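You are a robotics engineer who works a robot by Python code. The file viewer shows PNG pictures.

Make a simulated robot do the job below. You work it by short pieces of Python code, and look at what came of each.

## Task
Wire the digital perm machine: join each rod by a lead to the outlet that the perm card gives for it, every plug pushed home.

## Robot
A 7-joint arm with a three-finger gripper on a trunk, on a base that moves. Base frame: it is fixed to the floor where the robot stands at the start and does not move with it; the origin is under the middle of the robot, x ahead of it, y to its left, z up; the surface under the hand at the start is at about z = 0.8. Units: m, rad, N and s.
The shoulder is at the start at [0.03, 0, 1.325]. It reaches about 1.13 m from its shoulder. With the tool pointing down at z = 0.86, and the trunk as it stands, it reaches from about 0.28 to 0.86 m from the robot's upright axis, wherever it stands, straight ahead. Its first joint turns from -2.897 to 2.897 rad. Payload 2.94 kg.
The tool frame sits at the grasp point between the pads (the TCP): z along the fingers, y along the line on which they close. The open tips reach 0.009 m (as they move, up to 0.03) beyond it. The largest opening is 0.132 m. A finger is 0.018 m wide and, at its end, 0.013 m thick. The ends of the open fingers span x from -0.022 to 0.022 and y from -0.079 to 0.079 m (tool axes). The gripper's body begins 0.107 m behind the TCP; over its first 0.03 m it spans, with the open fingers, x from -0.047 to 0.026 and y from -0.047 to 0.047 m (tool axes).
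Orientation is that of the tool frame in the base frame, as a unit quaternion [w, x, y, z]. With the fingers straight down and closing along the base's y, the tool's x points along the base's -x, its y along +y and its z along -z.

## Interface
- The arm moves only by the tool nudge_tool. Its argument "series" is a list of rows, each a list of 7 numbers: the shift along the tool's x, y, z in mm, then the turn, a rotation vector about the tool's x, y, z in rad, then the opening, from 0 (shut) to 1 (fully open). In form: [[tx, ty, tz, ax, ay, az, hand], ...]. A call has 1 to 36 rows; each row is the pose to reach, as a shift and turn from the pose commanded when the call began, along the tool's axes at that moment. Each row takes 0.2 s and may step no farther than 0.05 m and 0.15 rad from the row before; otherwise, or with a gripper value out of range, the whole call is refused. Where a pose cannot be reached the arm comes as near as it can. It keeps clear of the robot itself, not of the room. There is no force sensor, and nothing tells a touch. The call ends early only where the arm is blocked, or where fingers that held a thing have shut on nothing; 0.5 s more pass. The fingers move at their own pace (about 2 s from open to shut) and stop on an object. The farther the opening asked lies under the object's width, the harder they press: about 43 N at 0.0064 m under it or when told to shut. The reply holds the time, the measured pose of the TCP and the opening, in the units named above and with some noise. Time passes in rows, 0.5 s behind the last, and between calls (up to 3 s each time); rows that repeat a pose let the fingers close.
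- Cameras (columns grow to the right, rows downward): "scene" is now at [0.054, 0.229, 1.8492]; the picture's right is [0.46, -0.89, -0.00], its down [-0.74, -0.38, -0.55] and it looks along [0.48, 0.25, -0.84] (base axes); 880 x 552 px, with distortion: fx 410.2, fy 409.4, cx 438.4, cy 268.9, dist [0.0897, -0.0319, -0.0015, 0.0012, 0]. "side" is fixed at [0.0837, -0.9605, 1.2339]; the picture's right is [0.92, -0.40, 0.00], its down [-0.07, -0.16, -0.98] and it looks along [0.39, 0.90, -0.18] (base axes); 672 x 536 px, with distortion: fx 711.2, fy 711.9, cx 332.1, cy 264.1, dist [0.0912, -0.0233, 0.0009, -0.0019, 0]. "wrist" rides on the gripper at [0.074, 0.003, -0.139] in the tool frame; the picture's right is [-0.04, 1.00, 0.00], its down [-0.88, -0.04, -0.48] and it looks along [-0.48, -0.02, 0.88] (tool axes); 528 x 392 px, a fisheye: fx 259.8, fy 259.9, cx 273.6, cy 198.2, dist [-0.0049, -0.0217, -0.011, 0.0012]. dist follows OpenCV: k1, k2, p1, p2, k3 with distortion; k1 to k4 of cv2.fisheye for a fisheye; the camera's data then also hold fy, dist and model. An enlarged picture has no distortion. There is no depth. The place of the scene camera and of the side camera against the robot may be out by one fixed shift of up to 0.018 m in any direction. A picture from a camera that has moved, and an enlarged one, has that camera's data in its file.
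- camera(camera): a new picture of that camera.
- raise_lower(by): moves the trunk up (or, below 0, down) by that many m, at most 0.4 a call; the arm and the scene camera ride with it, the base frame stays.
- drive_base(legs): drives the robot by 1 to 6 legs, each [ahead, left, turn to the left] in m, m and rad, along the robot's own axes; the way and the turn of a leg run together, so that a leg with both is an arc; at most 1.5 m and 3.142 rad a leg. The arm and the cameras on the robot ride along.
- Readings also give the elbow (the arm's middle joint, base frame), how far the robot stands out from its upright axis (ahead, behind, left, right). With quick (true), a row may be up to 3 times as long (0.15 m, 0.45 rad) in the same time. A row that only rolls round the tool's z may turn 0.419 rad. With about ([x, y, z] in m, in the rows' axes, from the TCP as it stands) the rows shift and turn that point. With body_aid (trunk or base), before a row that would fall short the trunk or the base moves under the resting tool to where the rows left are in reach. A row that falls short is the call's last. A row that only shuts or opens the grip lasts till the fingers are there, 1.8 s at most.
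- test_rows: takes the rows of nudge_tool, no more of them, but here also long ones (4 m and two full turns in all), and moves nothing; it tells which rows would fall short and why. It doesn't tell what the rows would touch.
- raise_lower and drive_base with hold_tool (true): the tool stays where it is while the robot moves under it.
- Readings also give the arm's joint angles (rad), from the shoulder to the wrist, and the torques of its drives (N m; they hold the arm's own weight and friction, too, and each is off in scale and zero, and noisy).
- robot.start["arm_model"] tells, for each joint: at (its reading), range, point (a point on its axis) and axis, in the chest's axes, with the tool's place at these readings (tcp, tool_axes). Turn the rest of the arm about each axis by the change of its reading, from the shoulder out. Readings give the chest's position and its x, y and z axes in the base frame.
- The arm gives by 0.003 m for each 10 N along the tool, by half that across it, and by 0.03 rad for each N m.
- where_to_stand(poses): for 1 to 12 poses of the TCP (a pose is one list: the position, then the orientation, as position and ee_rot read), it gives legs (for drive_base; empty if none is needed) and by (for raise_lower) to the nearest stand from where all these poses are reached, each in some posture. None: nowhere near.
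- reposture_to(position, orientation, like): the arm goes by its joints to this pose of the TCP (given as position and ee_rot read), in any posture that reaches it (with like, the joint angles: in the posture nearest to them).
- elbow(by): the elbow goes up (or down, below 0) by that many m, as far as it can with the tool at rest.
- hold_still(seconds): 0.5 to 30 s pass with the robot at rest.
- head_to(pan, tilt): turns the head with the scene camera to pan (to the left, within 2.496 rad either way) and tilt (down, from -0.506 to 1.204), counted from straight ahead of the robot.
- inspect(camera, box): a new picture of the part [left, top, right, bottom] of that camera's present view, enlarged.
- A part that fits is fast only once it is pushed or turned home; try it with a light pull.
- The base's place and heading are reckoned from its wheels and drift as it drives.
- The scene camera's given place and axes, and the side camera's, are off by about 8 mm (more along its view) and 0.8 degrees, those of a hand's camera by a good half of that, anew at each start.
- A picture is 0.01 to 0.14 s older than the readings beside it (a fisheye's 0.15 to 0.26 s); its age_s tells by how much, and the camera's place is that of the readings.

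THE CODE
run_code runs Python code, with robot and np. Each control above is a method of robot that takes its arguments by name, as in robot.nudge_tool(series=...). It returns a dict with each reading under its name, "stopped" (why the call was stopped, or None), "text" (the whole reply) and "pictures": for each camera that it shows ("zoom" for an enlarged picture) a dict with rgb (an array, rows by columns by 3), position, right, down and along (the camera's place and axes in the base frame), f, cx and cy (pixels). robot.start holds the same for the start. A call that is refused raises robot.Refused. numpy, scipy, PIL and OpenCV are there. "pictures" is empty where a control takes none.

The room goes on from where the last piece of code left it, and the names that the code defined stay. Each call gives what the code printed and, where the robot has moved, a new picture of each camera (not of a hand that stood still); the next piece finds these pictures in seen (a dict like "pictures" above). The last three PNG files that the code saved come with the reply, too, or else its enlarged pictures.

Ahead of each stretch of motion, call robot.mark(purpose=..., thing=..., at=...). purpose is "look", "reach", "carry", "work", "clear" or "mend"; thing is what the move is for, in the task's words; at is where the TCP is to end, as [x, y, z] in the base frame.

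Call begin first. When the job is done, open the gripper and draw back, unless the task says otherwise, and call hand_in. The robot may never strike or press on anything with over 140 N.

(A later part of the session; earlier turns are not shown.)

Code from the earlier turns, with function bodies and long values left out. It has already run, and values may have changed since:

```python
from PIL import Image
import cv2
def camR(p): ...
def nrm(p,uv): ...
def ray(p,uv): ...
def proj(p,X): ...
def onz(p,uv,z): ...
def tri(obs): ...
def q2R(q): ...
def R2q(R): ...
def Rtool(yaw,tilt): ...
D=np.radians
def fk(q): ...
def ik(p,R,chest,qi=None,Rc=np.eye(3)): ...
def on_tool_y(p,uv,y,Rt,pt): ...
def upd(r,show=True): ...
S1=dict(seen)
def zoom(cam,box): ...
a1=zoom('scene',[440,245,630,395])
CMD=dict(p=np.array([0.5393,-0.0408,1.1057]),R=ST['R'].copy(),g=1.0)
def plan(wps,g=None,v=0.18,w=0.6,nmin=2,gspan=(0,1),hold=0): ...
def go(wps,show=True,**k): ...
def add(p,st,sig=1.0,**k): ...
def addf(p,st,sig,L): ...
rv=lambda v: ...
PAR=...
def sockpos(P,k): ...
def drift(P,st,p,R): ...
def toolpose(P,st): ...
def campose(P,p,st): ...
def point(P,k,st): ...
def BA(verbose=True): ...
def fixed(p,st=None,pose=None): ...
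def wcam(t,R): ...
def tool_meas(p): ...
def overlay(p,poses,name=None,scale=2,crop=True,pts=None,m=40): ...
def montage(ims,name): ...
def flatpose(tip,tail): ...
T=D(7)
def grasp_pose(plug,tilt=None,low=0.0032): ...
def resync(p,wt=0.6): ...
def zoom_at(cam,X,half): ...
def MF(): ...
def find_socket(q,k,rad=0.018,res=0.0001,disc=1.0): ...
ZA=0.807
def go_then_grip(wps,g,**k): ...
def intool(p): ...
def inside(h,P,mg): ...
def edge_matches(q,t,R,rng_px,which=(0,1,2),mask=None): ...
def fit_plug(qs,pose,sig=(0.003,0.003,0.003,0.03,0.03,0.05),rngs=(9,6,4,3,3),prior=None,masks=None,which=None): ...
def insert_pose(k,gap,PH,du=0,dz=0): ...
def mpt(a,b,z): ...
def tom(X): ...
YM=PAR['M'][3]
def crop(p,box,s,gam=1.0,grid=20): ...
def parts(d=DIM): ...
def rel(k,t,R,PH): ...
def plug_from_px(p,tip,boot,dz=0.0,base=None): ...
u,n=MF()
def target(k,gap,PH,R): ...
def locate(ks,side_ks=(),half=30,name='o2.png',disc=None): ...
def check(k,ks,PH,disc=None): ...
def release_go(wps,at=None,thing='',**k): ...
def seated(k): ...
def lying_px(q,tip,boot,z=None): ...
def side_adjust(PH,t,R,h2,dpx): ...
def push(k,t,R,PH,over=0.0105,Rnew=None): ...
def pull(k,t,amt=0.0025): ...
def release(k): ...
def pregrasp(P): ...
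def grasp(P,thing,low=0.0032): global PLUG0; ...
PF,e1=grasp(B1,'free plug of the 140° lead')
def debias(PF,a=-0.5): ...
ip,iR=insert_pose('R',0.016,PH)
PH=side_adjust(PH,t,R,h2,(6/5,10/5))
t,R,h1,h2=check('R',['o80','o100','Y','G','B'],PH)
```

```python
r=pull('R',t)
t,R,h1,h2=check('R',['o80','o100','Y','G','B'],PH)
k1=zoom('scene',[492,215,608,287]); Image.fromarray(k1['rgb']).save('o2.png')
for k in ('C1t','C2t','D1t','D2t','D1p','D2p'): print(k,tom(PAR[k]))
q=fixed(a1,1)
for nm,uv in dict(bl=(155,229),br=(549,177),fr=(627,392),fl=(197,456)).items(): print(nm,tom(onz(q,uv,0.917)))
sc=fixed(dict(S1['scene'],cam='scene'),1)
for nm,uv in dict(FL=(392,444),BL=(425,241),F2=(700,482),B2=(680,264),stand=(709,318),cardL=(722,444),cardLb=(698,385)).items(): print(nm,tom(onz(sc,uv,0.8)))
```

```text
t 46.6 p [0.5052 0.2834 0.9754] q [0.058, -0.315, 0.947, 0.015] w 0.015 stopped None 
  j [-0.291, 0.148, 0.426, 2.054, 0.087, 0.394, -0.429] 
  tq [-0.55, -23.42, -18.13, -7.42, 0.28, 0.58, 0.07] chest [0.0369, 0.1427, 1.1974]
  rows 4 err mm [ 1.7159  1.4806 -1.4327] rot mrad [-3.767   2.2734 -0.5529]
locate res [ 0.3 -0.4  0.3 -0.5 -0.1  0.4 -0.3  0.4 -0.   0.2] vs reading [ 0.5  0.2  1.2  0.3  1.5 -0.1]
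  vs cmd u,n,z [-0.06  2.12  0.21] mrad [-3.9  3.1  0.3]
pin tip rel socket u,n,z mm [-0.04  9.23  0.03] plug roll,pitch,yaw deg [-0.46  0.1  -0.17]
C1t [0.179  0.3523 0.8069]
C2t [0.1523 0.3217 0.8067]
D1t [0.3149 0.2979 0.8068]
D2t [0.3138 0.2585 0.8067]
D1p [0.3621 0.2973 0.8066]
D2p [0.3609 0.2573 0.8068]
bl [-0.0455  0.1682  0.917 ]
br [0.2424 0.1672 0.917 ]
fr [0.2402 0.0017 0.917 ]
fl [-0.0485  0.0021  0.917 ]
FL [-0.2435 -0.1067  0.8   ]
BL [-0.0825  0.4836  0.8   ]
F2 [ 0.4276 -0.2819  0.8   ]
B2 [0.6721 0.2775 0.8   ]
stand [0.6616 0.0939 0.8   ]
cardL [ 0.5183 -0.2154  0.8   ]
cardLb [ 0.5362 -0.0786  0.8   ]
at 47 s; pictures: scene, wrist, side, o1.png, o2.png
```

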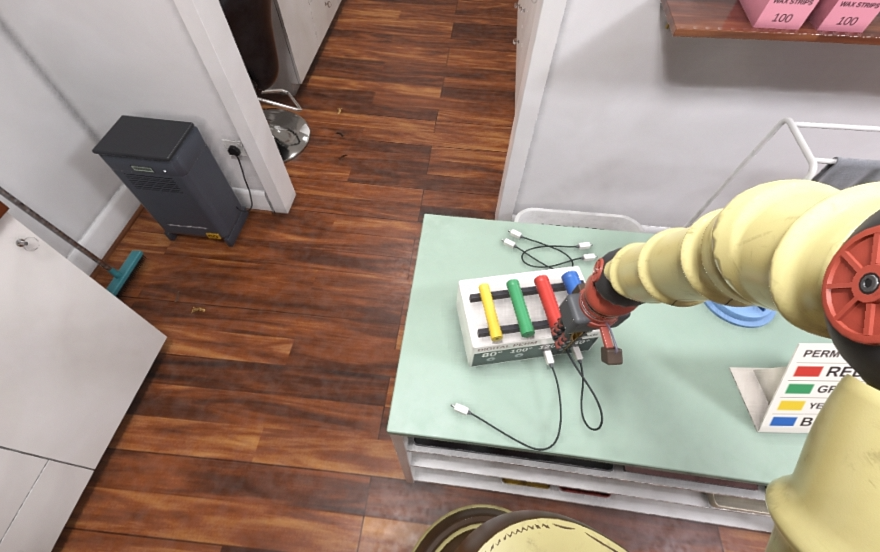

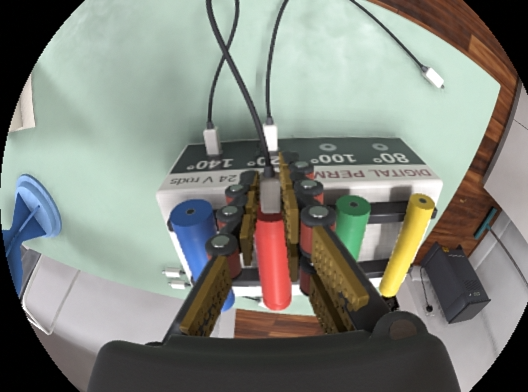

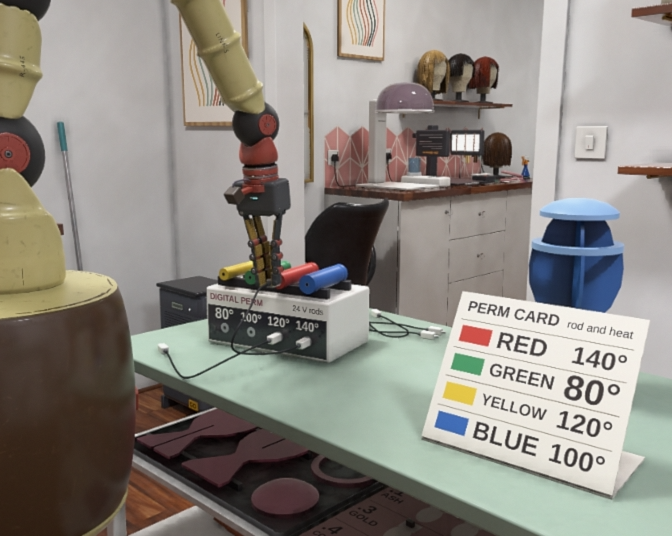

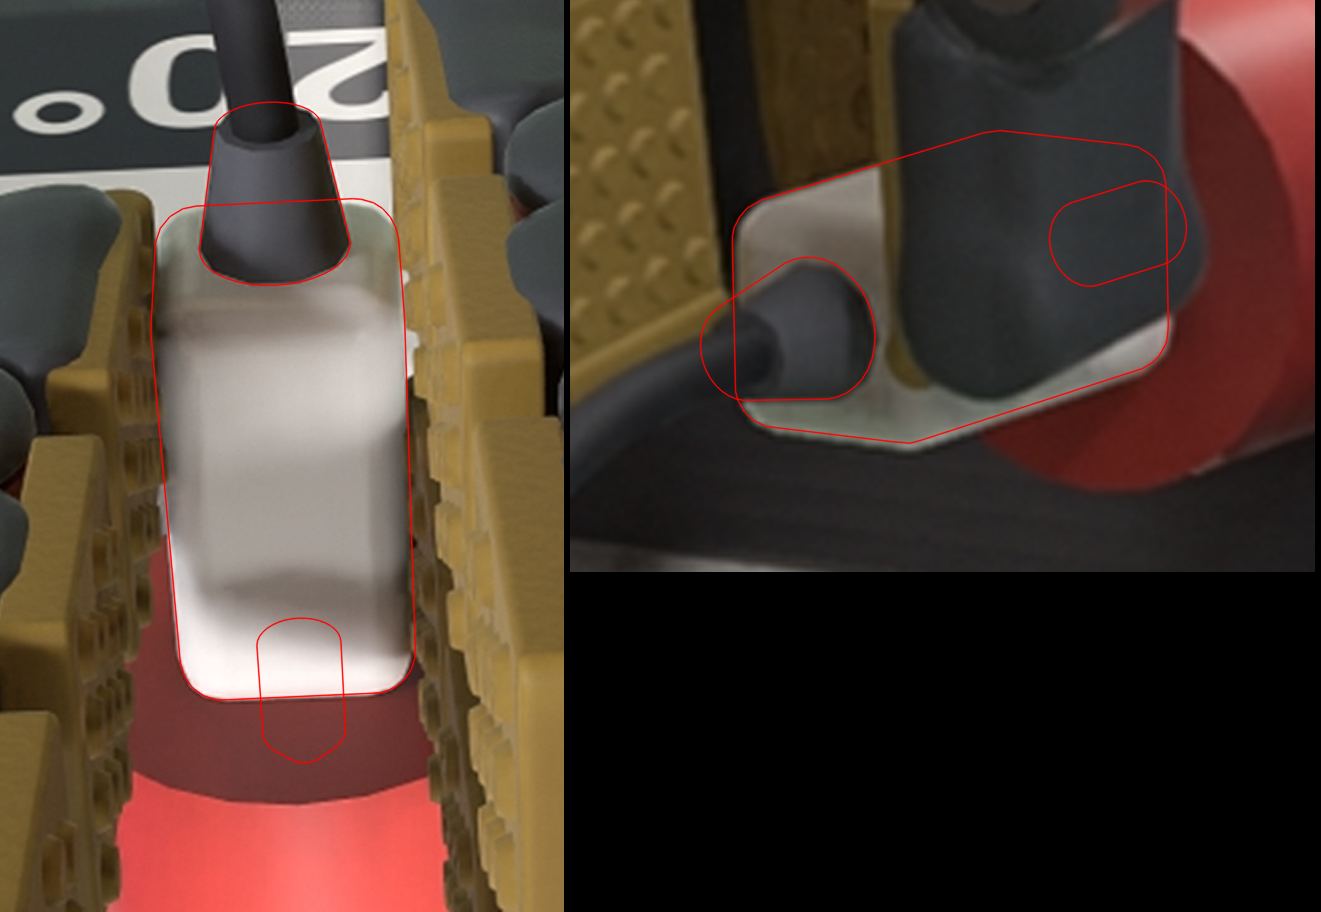

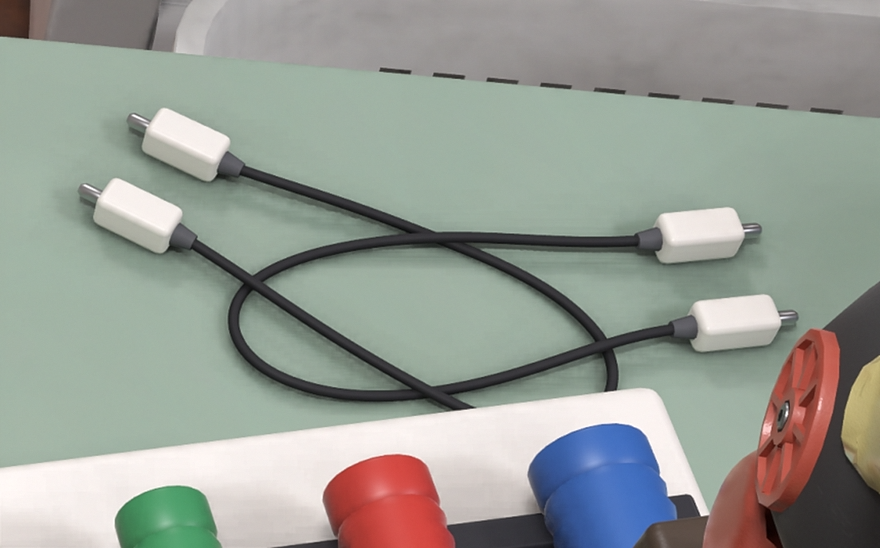

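```python
def enh(p,c,h=22,s=9):
    im=p['rgb'][c[1]-h:c[1]+h,c[0]-h:c[0]+h].astype(float); im=np.clip(im/110,0,1)**0.9*255
    return cv2.resize(im.astype(np.uint8),None,fx=s,fy=s,interpolation=cv2.INTER_CUBIC)
montage([enh(k1,c) for c in ((250,283),(432,393),(440,238),(606,346))],'o1.png')
k2=zoom('side',[362,305,432,350]); k3=zoom('scene',[515,238,580,275])
Image.fromarray(k2['rgb']).save('o2.png'); Image.fromarray((np.clip(k3['rgb']/150,0,1)*255).astype(np.uint8)).save('o3.png')
```

```text
at 47 s; pictures: o1.png, o2.png, o3.png
```

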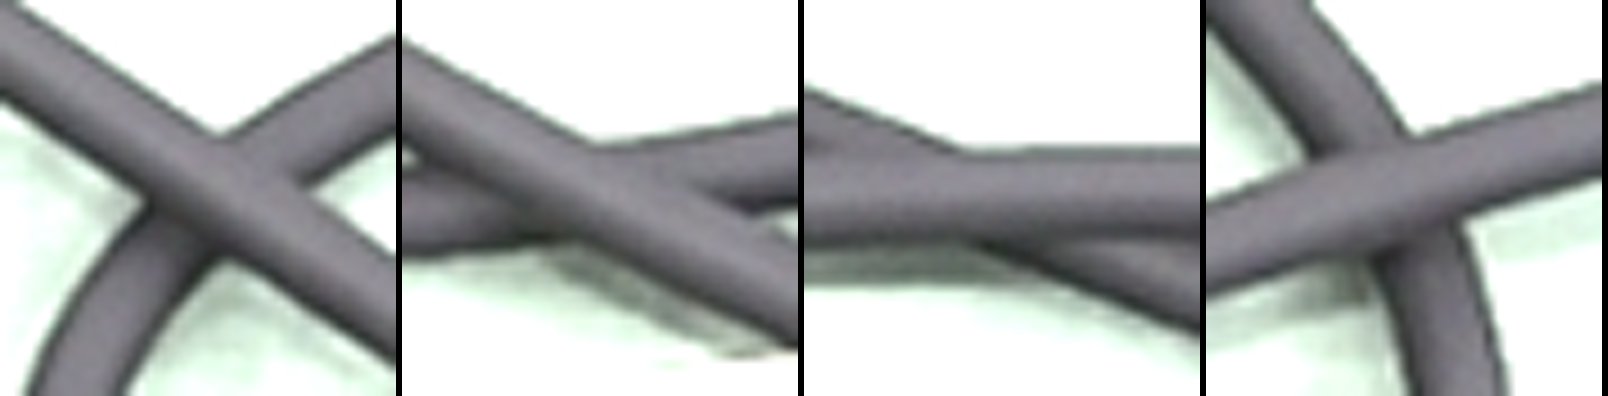

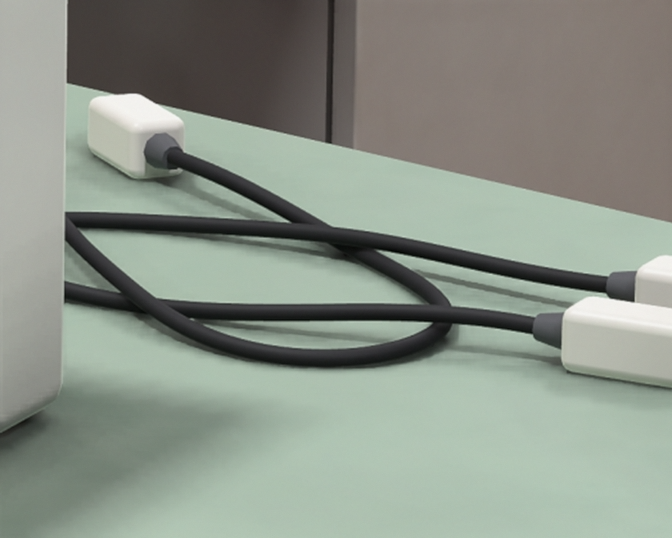

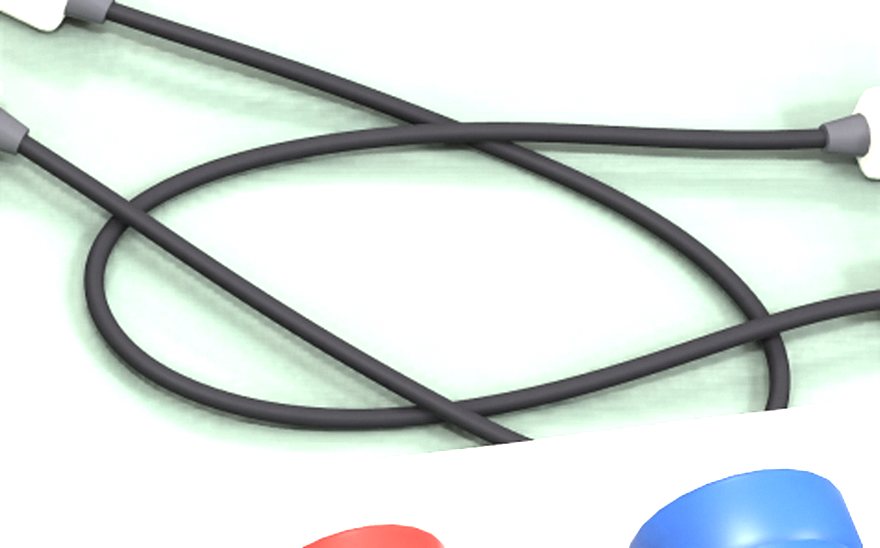

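```python
D2=flatpose(PAR['D2p'],PAR['D2t']); D2[0][2]=ZA; gp,gR=grasp_pose(D2)
wps=[(mpt(0.131,-0.032,1.025),CMD['R']),(mpt(0.235,0.10,1.045),Rtool(D(-12),T)),(mpt(0.32,0.24,0.97),gR),(gp+[0,0,0.05],gR),(gp+[0,0,0.024],gR)]
print(robot.test_rows(series=plan(wps+[(gp,gR),(mpt(0.48,0.245,0.90),Rtool(D(-45),D(18)))])[0])['text'])
release('R')
robot.mark(purpose='reach',thing='first plug of the third lead',at=[float(x) for x in gp])
r=go(wps,v=0.18,hold=1)
D2,q=pregrasp(D2)
h2=zoom_at('side',sockpos(PAR,'R')-n*0.015,56); montage([overlay(fixed(h2),[seated('R')],scale=4,m=150)],'o2.png')
```

```text
every row is in reach
t 52.3 p [0.8511 0.2977 0.8551] q [0.053, 0.456, 0.888, -0.031] w 0.0294 stopped None 
  j [-0.236, 1.089, 0.166, 0.927, -0.145, 0.918, 1.269] 
  tq [-0.22, -46.37, -26.58, -11.99, -0.14, -0.15, 0.06] chest [0.041, 0.1429, 1.1968]
  rows 20 err mm [ 0.3754  0.1348 -2.4764] rot mrad [-4.3078  5.1804  6.3222]
meas-cmd mm [ 0.6083  0.4457 -2.3172] mrad [-4.6415  5.3017  6.1998]
fit d(mm,deg) [-1.27  1.41  0.  ] [ 0.   -0.01 -0.06] med res px 0.49
at 52 s; pictures: scene, wrist, side, o1.png, o2.png
```

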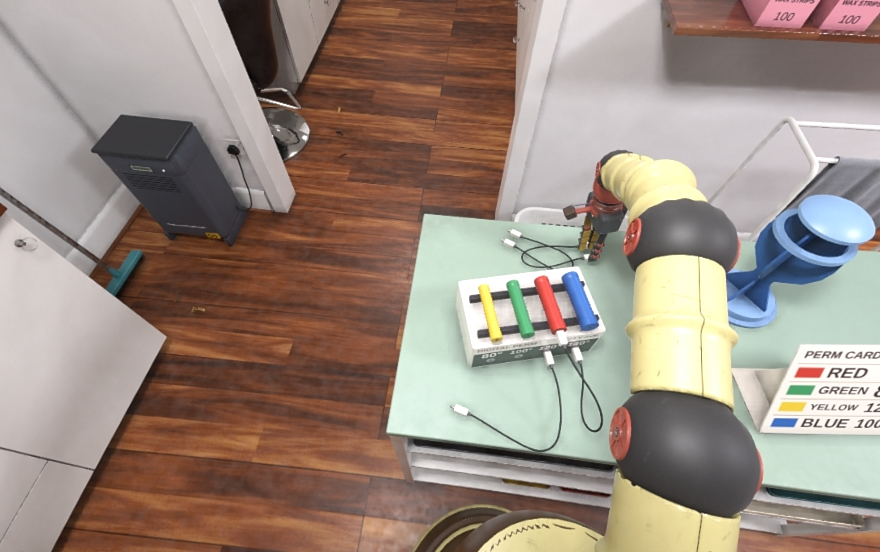

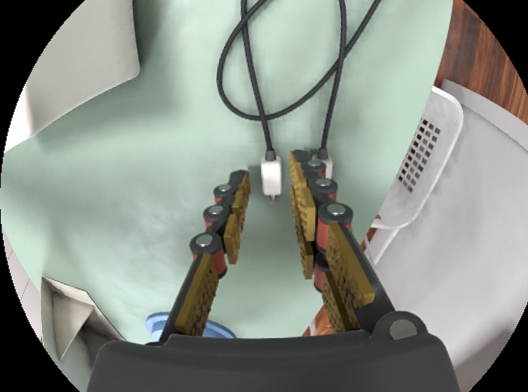

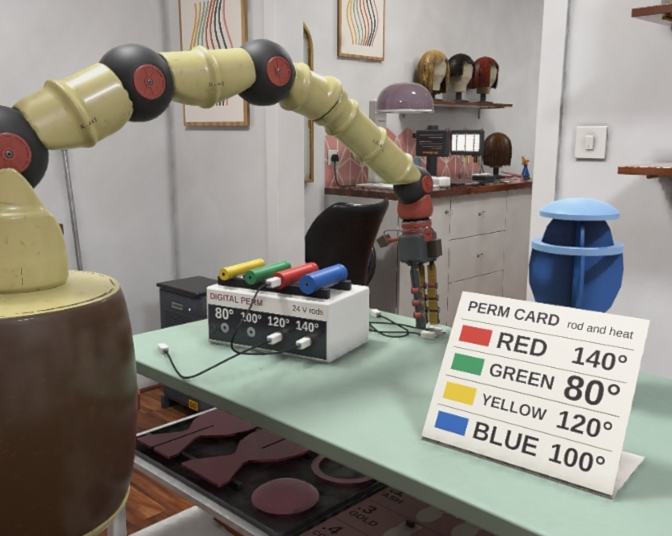

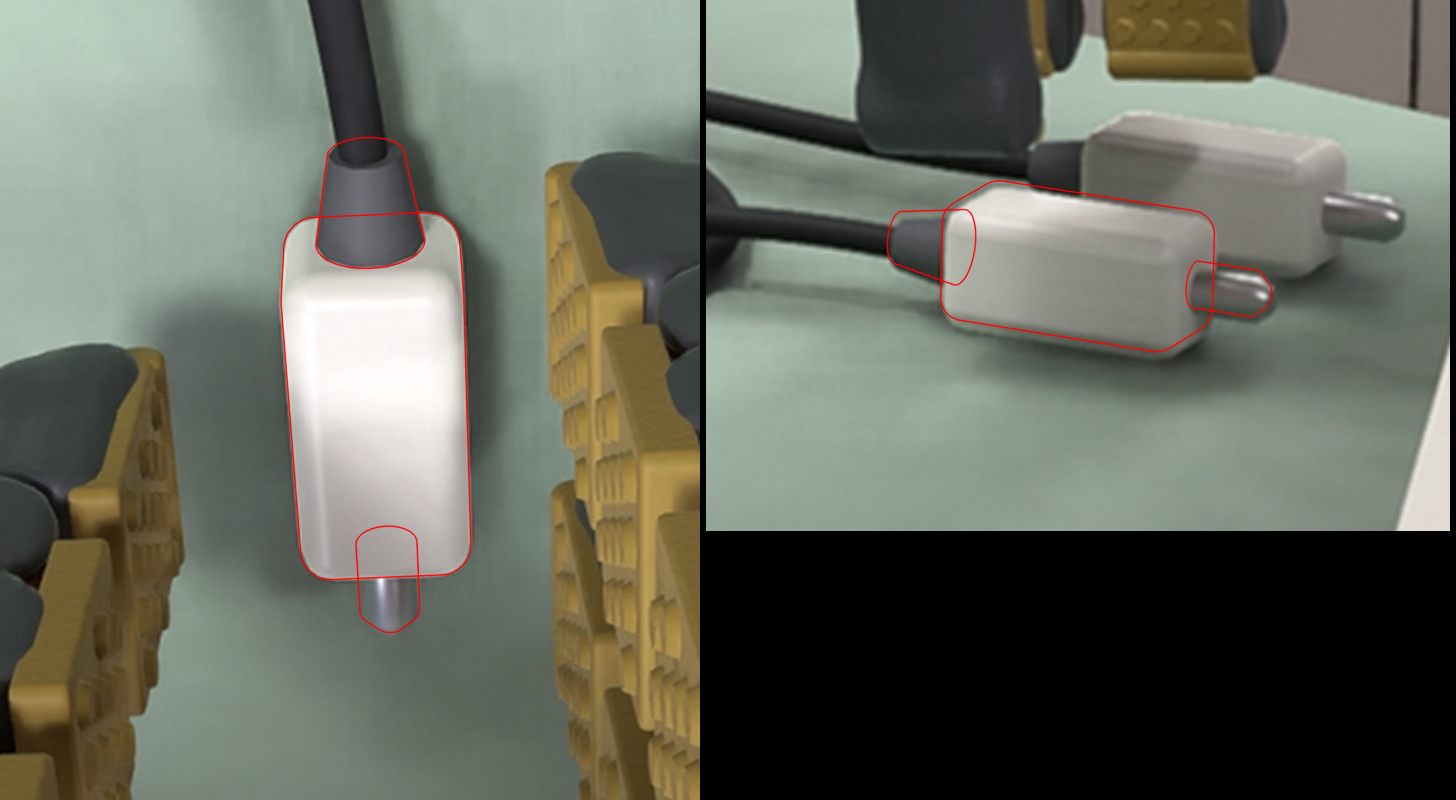

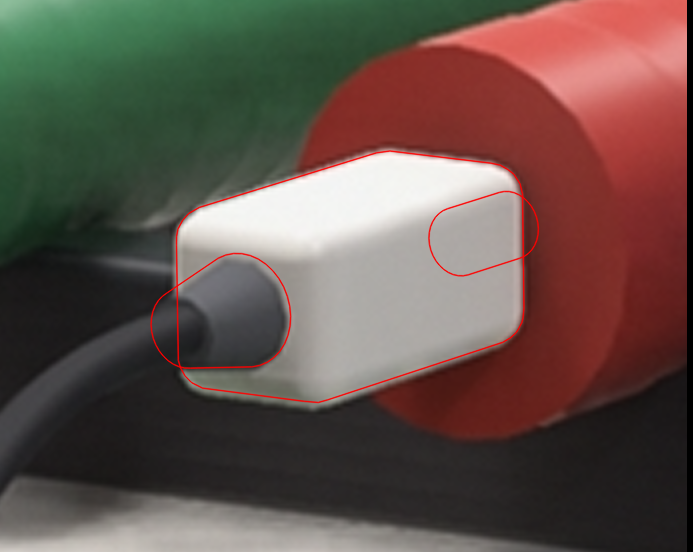

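```python
CMD['p']=CMD['p']+[0,0,-0.0005]; q=fixed(q,pose=wcam(CMD['p'],CMD['R']))
D2=fit_plug([q],D2,sig=(0.005,0.005,0.00005,0.001,0.001,0.08),which=[(0,2)])
PF,e1=grasp(D2,'first plug of the third lead')
```

```text
fit d(mm,deg) [-0.28  0.01  0.  ] [ 0. -0.  0.] med res px 0.25
t 54.9 p [0.8491 0.2987 0.8346] q [0.051, 0.459, 0.886, -0.027] w 0.0149 stopped None 
  j [-0.236, 1.117, 0.175, 0.913, -0.138, 0.894, 1.276] 
  tq [-0.57, -46.6, -26.32, -11.69, -0.21, -0.1, 0.14] chest [0.0411, 0.1429, 1.1967]
  err mm [-1.8986 -0.9578  1.016 ]
meas-cmd mm [-0.6437 -0.4991  0.5359] mrad [3.3917 4.7951 0.2644]
fit d(mm,deg) [ 1.28 -0.15 -0.67] [ 0.06 -0.15 -0.13] med res px 0.47
at 55 s; pictures: scene, wrist, side, o1.png
```

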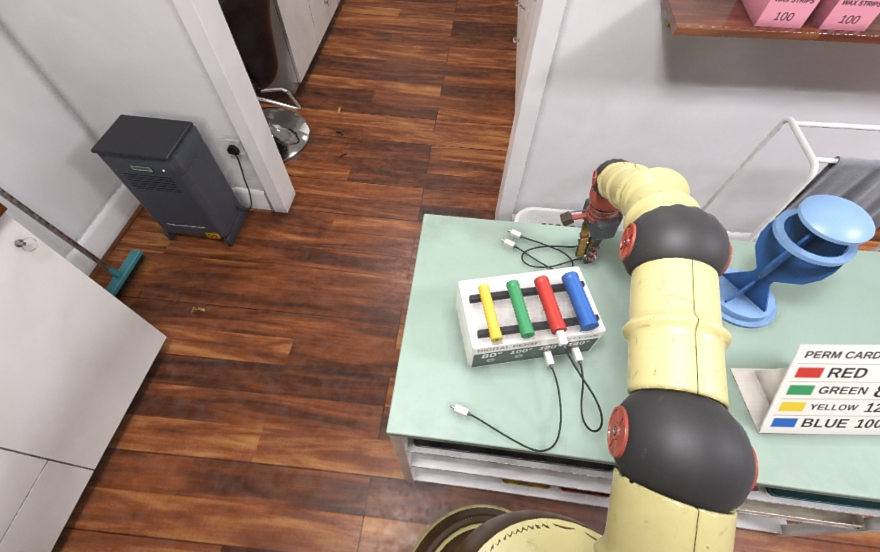

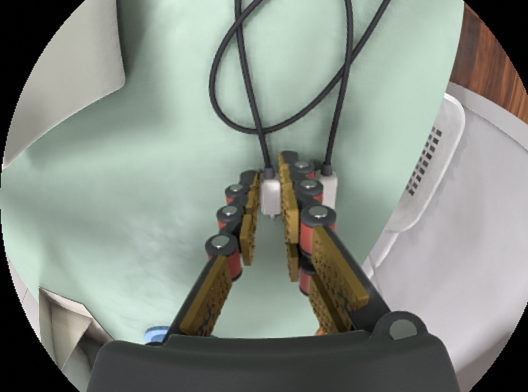

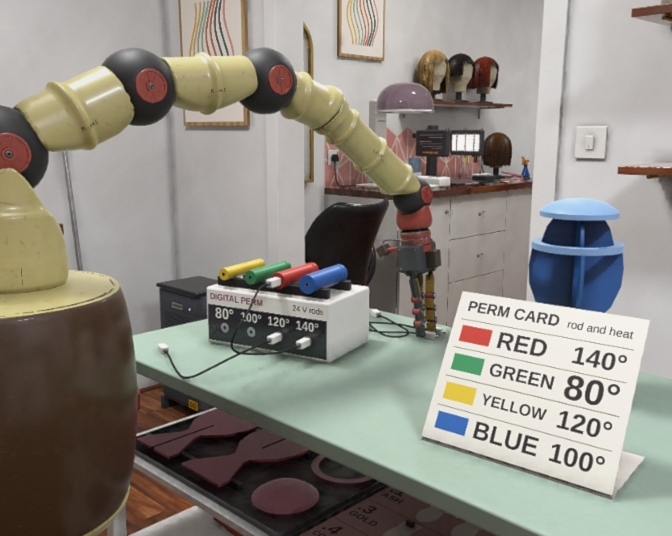

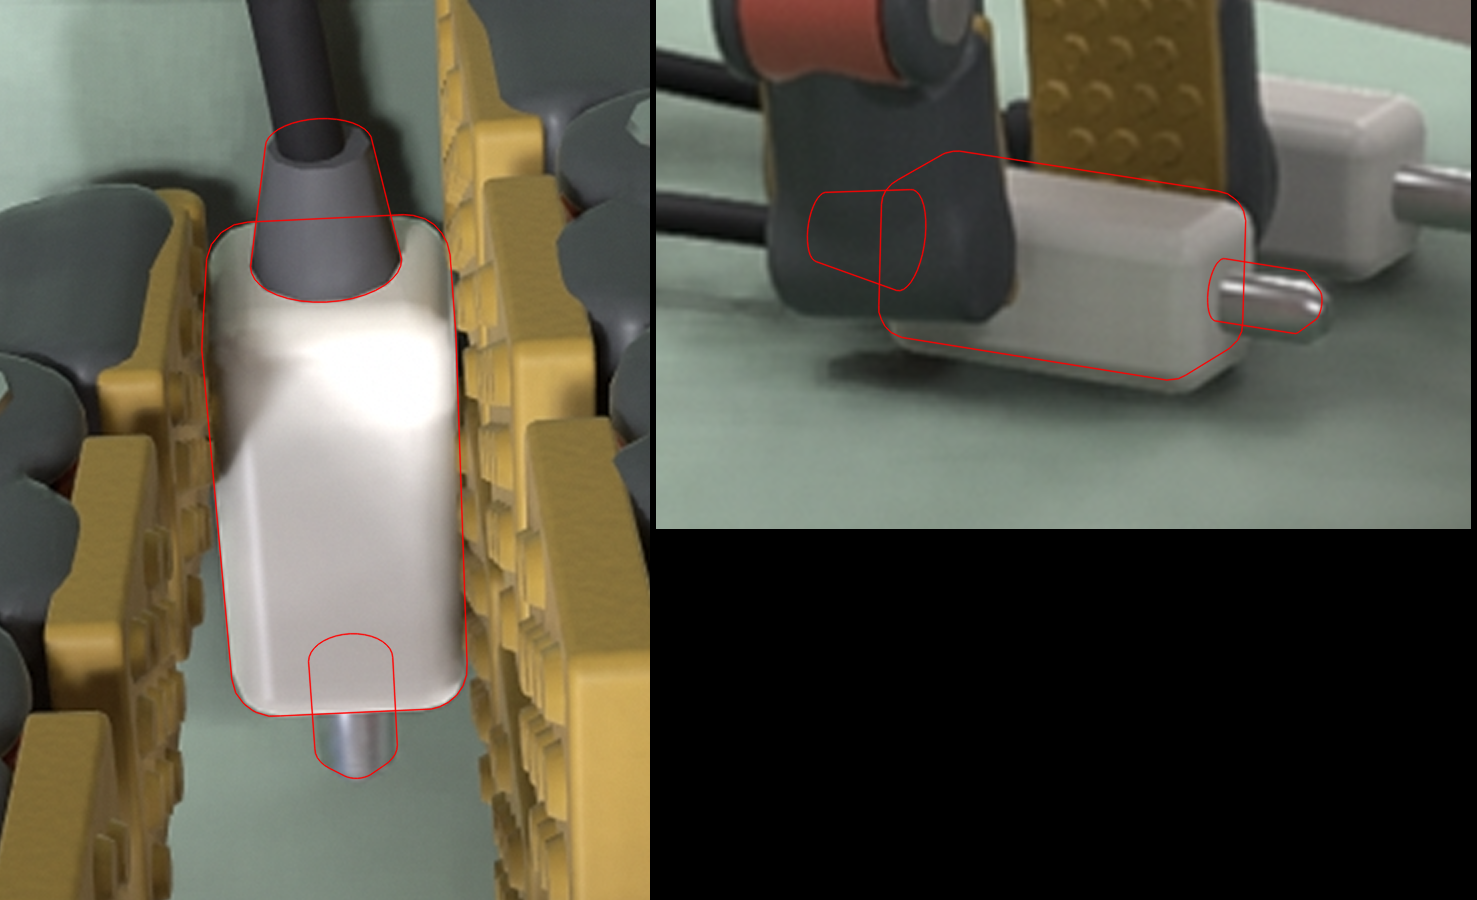

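```python
PH=debias(PF,0.2)
wps=[(mpt(0.355,0.258,0.858),Rtool(D(-54),D(9))),(mpt(0.49,0.235,0.89),Rtool(D(-48),D(18)))]
print(robot.test_rows(series=plan(wps,v=0.09)[0])['text'])
robot.mark(purpose='carry',thing='third lead, out from under the other, toward the blue rod',at=[float(x) for x in wps[-1][0]])
r=go(wps,v=0.09)
k1=zoom('scene',[490,200,660,306]); k2=zoom('side',[355,285,500,400])
```

```text
every row is in reach
t 57.7 p [0.9313 0.152  0.8889] q [0.142, 0.403, 0.902, -0.063] w 0.0149 stopped None 
  j [-0.091, 1.14, 0.129, 0.817, -0.321, 0.885, 1.117] 
  tq [-0.47, -47.2, -27.77, -13.36, -0.51, -0.42, 0.14] chest [0.0417, 0.1416, 1.1967]
  rows 12 err mm [ 0.362   0.5113 -1.1   ] rot mrad [ 2.1889  0.8909 -2.4694]
at 58 s; pictures: scene, wrist, side, 246_zoom.png, 247_zoom.png
```

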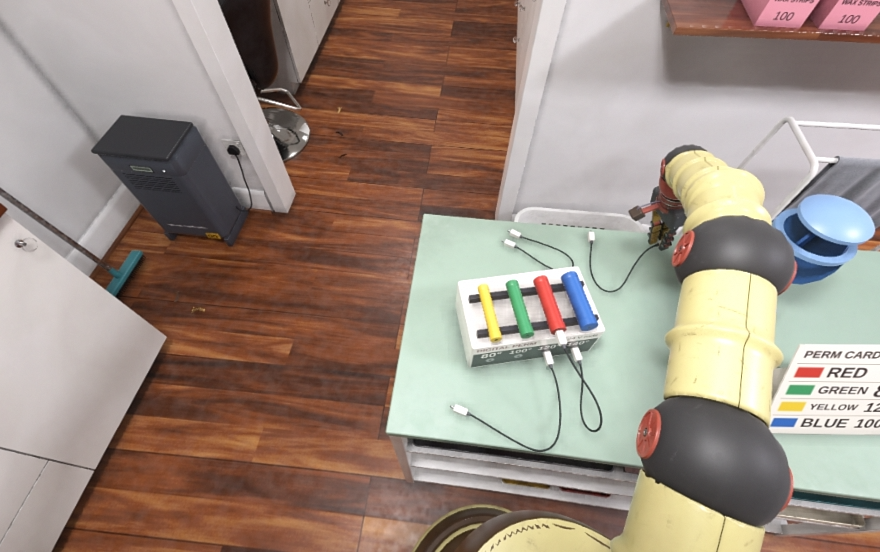

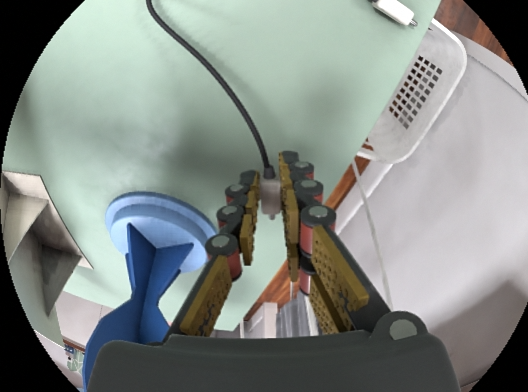

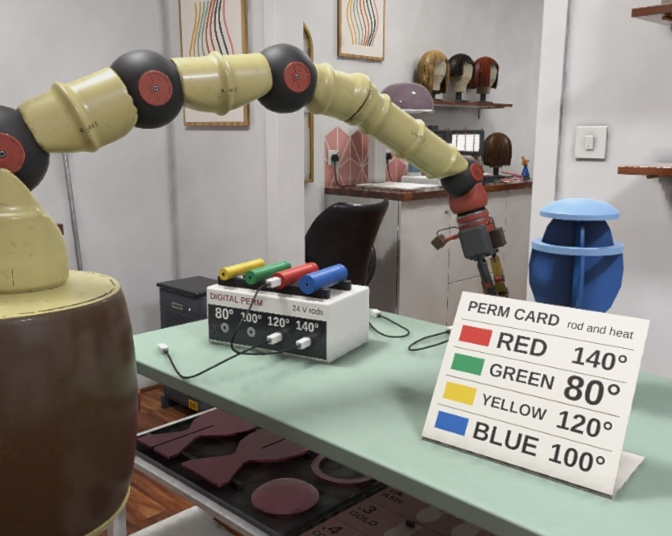

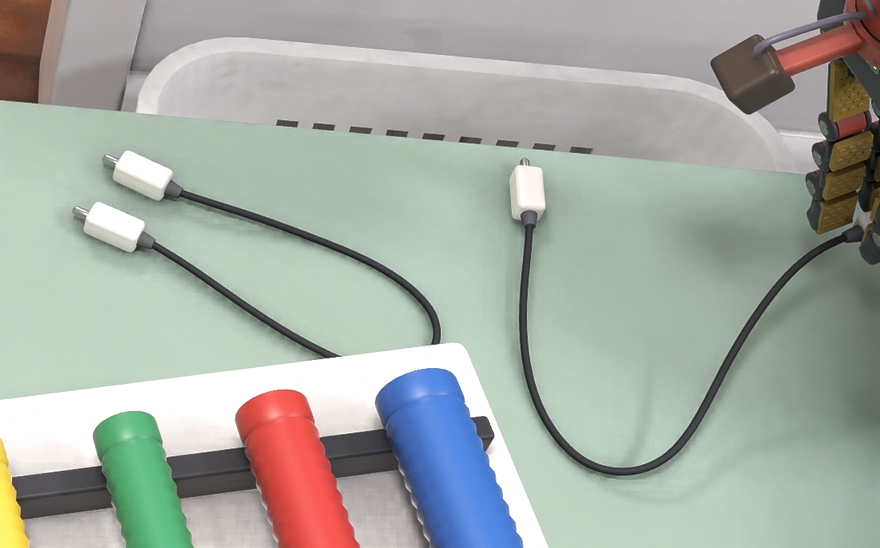

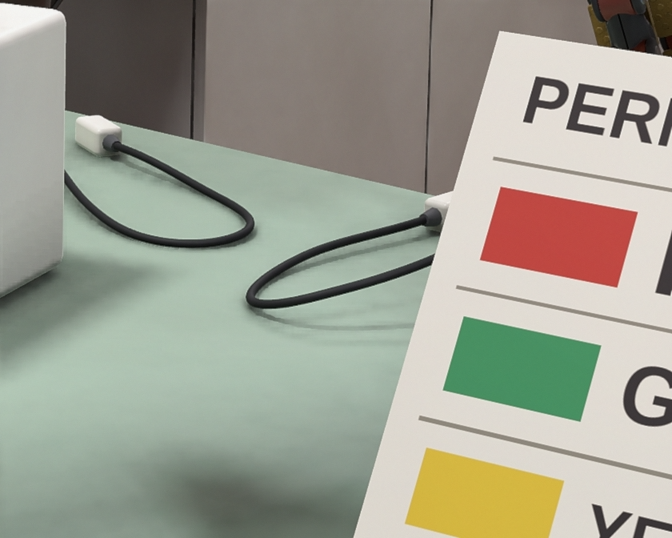

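```python
ip,iR=insert_pose('B',0.016,PH)
wps=[(mpt(0.455,0.09,0.94),Rtool(D(-42),D(12))),(mpt(0.395,-0.105,1.005),Rtool(D(-15),T))]
robot.mark(purpose='carry',thing='plug to the blue rod',at=[float(x) for x in ip])
r=go(wps,v=0.13)
k1=zoom('scene',[540,220,740,400]); k2=zoom('side',[270,230,470,400])
```

```text
t 61.3 p [0.6006 0.0227 1.0027] q [0.06, 0.13, 0.99, -0.006] w 0.0152 stopped None 
  j [0.215, 0.239, 0.412, 1.812, -0.003, 0.553, 0.049] 
  tq [-0.61, -27.17, -21.46, -10.55, 0.03, -0.24, 0.12] chest [0.0377, 0.1401, 1.1992]
  rows 16 err mm [-1.1423 -1.2929 -2.3   ] rot mrad [4.004  0.5819 0.8946]
at 61 s; pictures: scene, wrist, side, 250_zoom.png, 251_zoom.png
```

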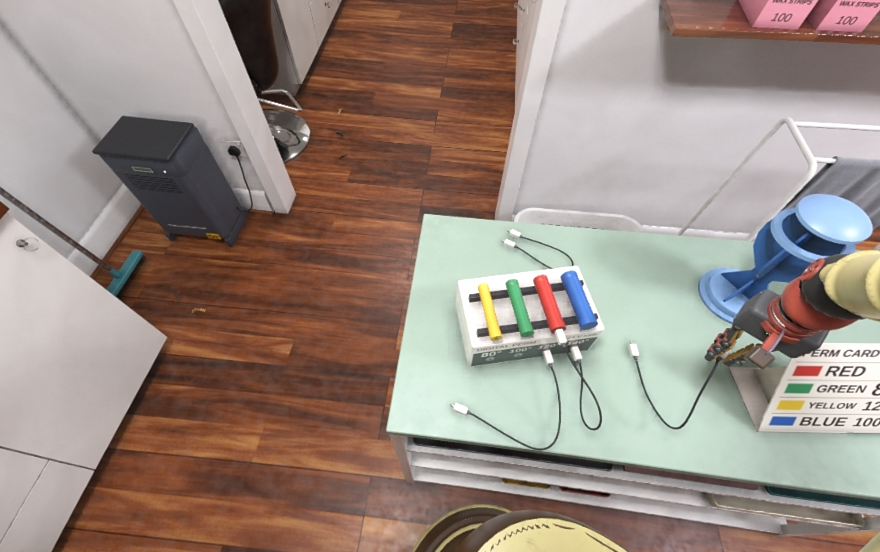

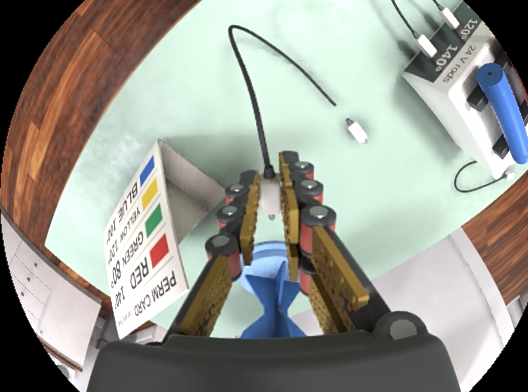

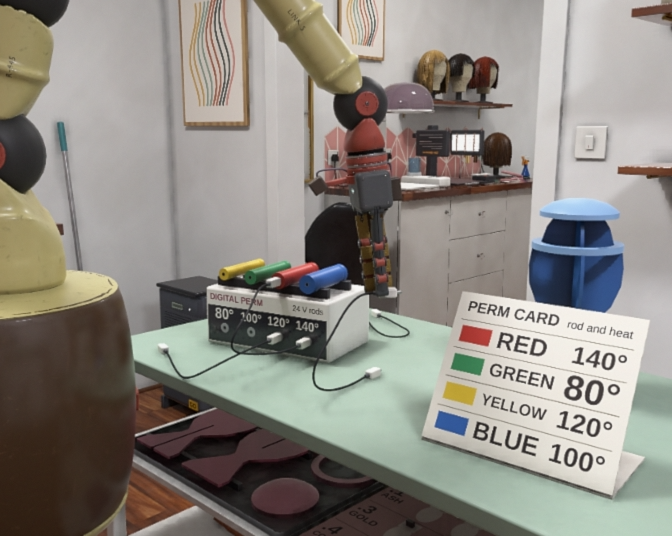

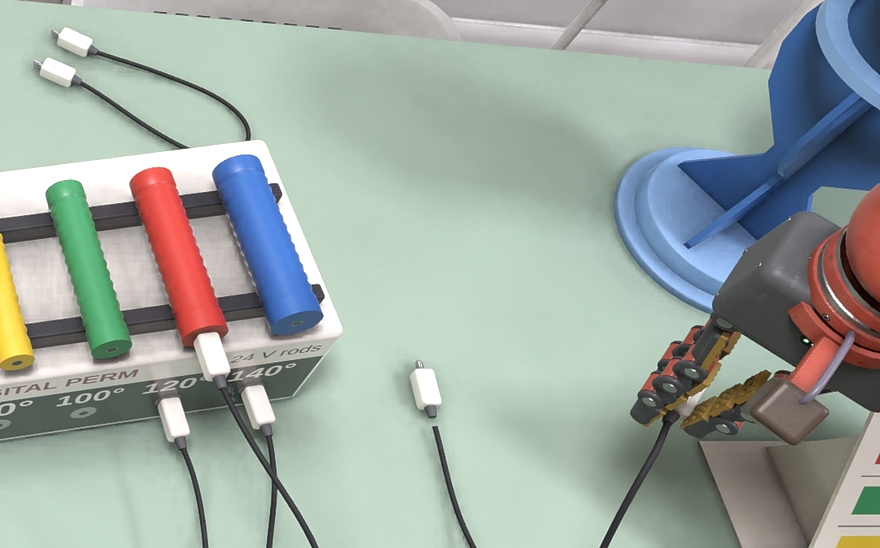

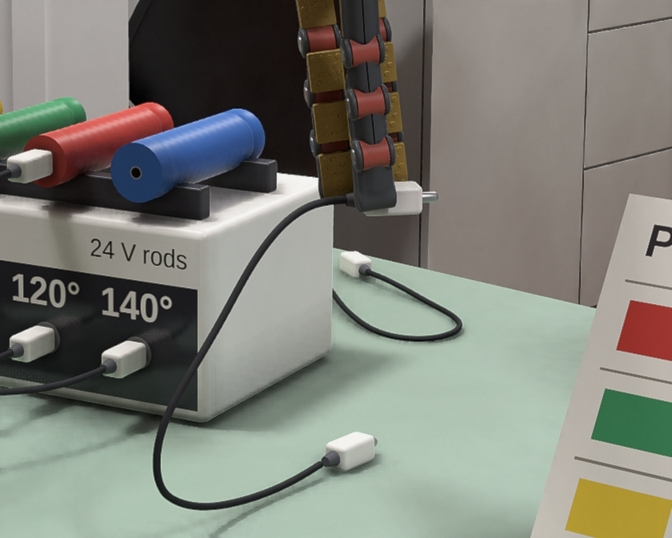

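```python
r=upd(robot.hold_still(seconds=0.5))
k1=zoom('scene',[560,310,760,440]); k2=zoom('side',[270,250,440,410])
```

```text
t 62.4 p [0.6008 0.0228 1.0027] q [0.06, 0.13, 0.99, -0.006] w 0.0152 stopped None 
  j [0.213, 0.239, 0.412, 1.812, -0.003, 0.553, 0.051] 
  tq [-0.26, -27.84, -21.21, -10.12, 0.08, -0.29, 0.09] chest [0.038, 0.1402, 1.1992]
at 62 s; pictures: scene, wrist, side, 254_zoom.png, 255_zoom.png
```

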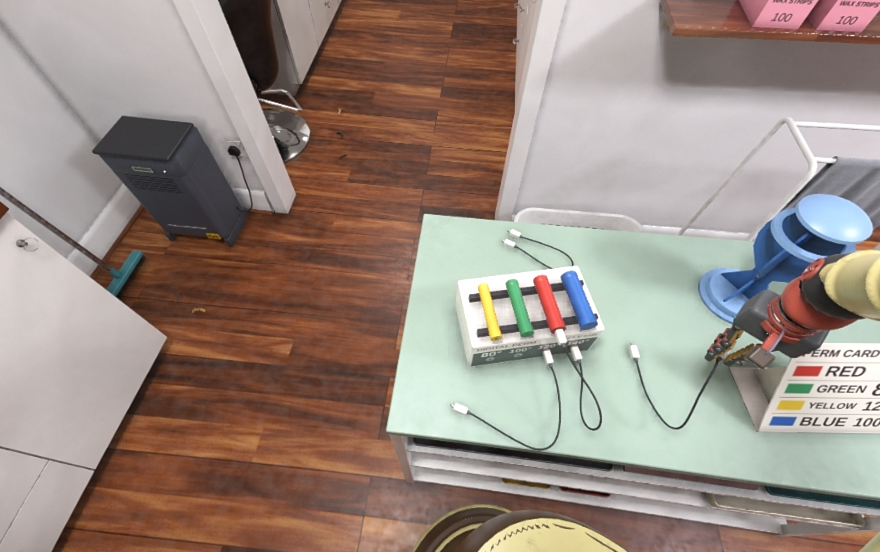

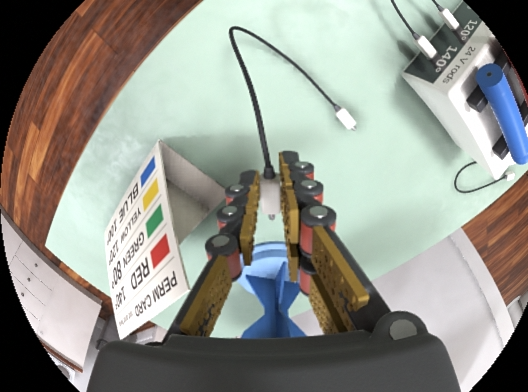

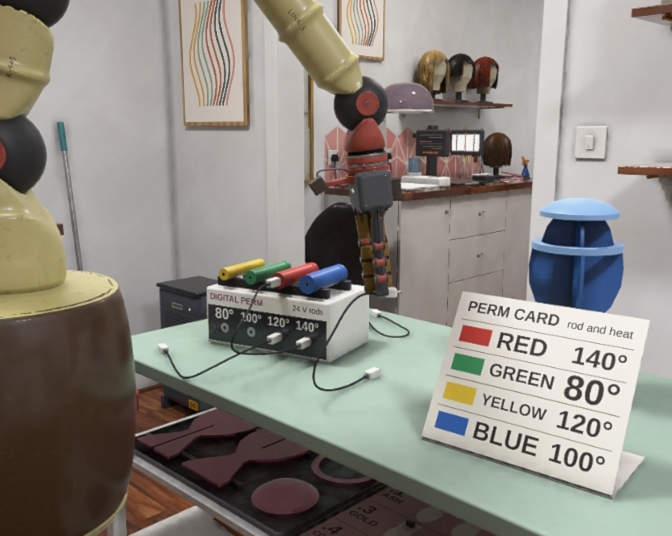

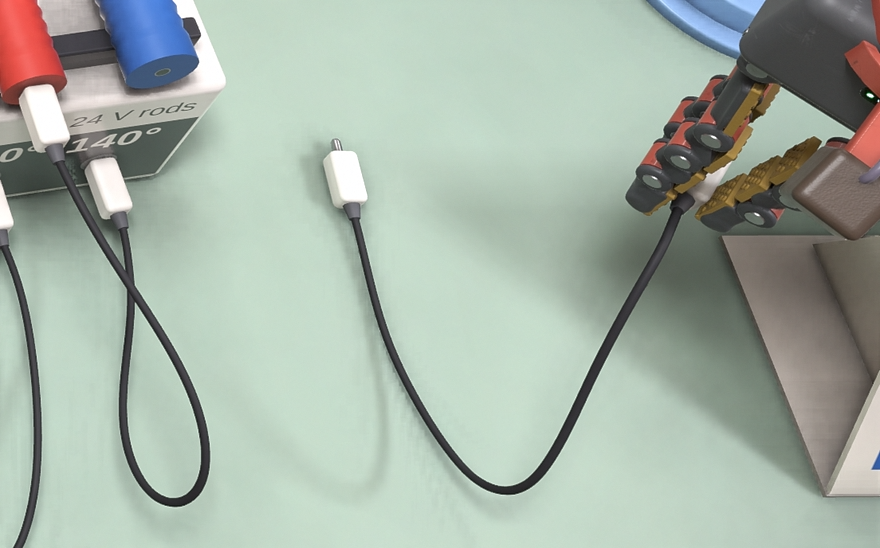

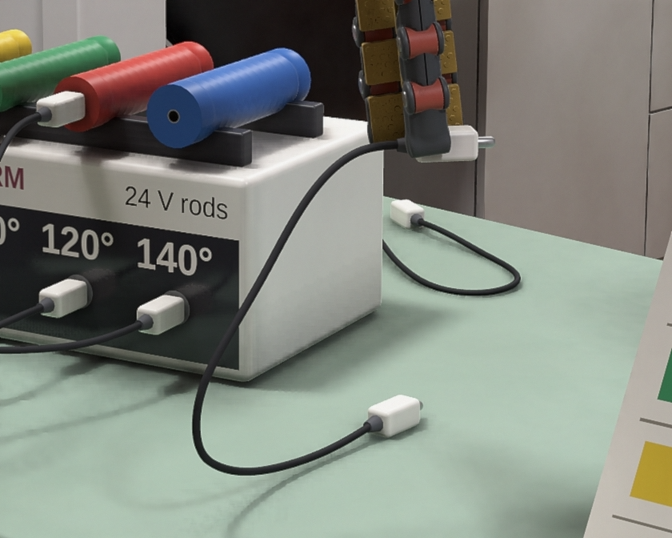

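```python
print(tom(tri([(fixed(k1),(355,218)),(fixed(k2),(367,428))])[0]))
ip,iR=insert_pose('o100',0.016,PH)
wps=[(mpt(0.36,-0.085,1.14),Rtool(D(12),T)),(mpt(0.30,-0.075,1.27),Rtool(YM,T))]
print(robot.test_rows(series=plan(wps+[(mpt(0.02,-0.075,1.30),Rtool(YM,T))],v=0.14)[0])['text'])
robot.mark(purpose='carry',thing='plug to the 100° outlet',at=[float(x) for x in ip])
r=go(wps,v=0.13,hold=1)
k2=zoom('side',[220,90,450,370])
```

```text
[ 0.3379 -0.0412  0.8059]
every row is in reach
t 65.1 p [0.5673 0.1199 1.2704] q [0.059, -0.314, 0.947, 0.019] w 0.0152 stopped None 
  j [0.087, -0.026, 0.187, 1.745, 0.091, 1.138, -0.763] 
  tq [0.22, -20.01, -19.6, -13.97, 0.32, -0.04, 0.08] chest [0.0369, 0.1411, 1.1981]
  rows 13 err mm [-1.5863  1.8566  0.4   ] rot mrad [ 0.2913 -2.1739 -1.7398]
at 65 s; pictures: scene, wrist, side, 259_zoom.png
```

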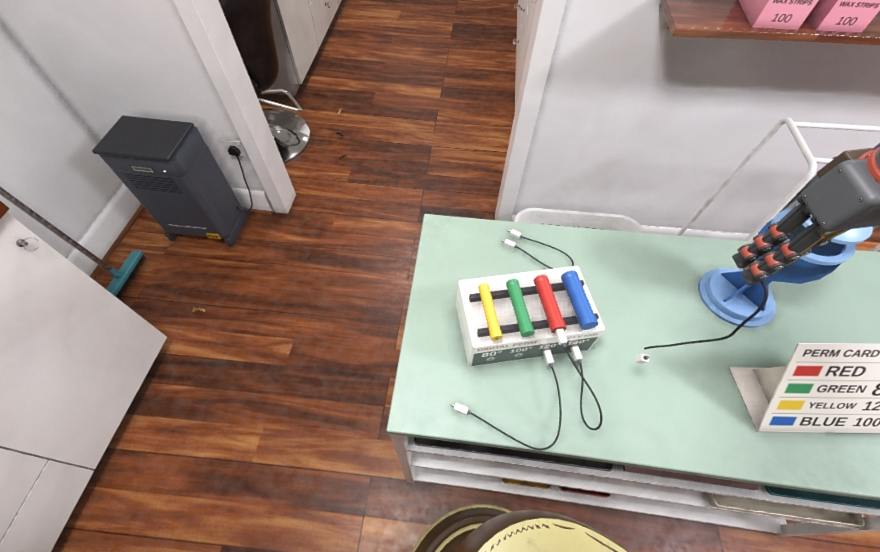

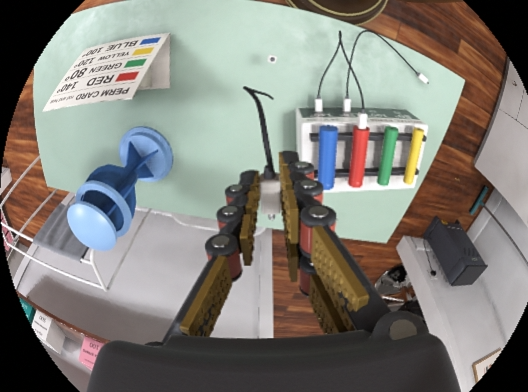

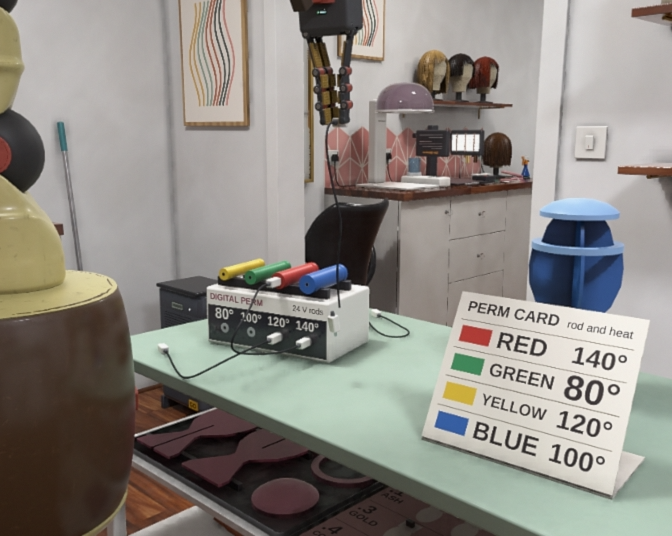

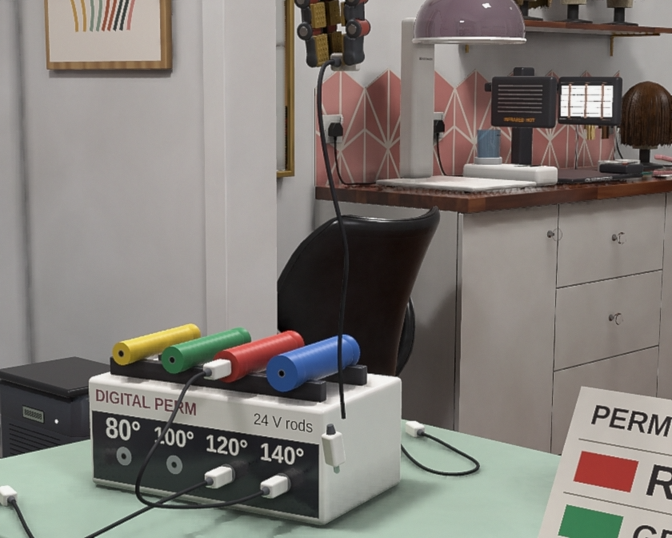

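```python
R0=Rtool(YM,T)
wps=[(mpt(0.285,-0.07,1.345),R0),(mpt(0.21,-0.062,1.385),R0),(mpt(0.07,-0.052,1.385),R0),(mpt(0.008,-0.048,1.32),R0),(mpt(0.005,-0.047,1.225),R0)]
tr=robot.test_rows(series=plan(wps,v=0.11)[0])['text']; print(tr); assert tr.startswith('every')
r=go(wps,v=0.11,hold=1)
k2=zoom('side',[120,130,350,400]); k1=zoom('scene',[420,300,640,460])
```

```text
every row is in reach
t 73.5 p [0.4123 0.3704 1.2241] q [0.059, -0.317, 0.946, 0.019] w 0.0152 stopped None 
  j [-0.574, -0.246, 0.274, 2.0, 0.014, 0.986, -0.079] 
  tq [-0.51, -14.09, -17.42, -13.65, 0.01, -0.17, 0.15] chest [0.0359, 0.142, 1.1974]
  rows 25 err mm [-2.3739 -0.68   -0.9   ] rot mrad [-0.0179 -2.4054  4.5754]
at 74 s; pictures: scene, wrist, side, 263_zoom.png, 264_zoom.png
```

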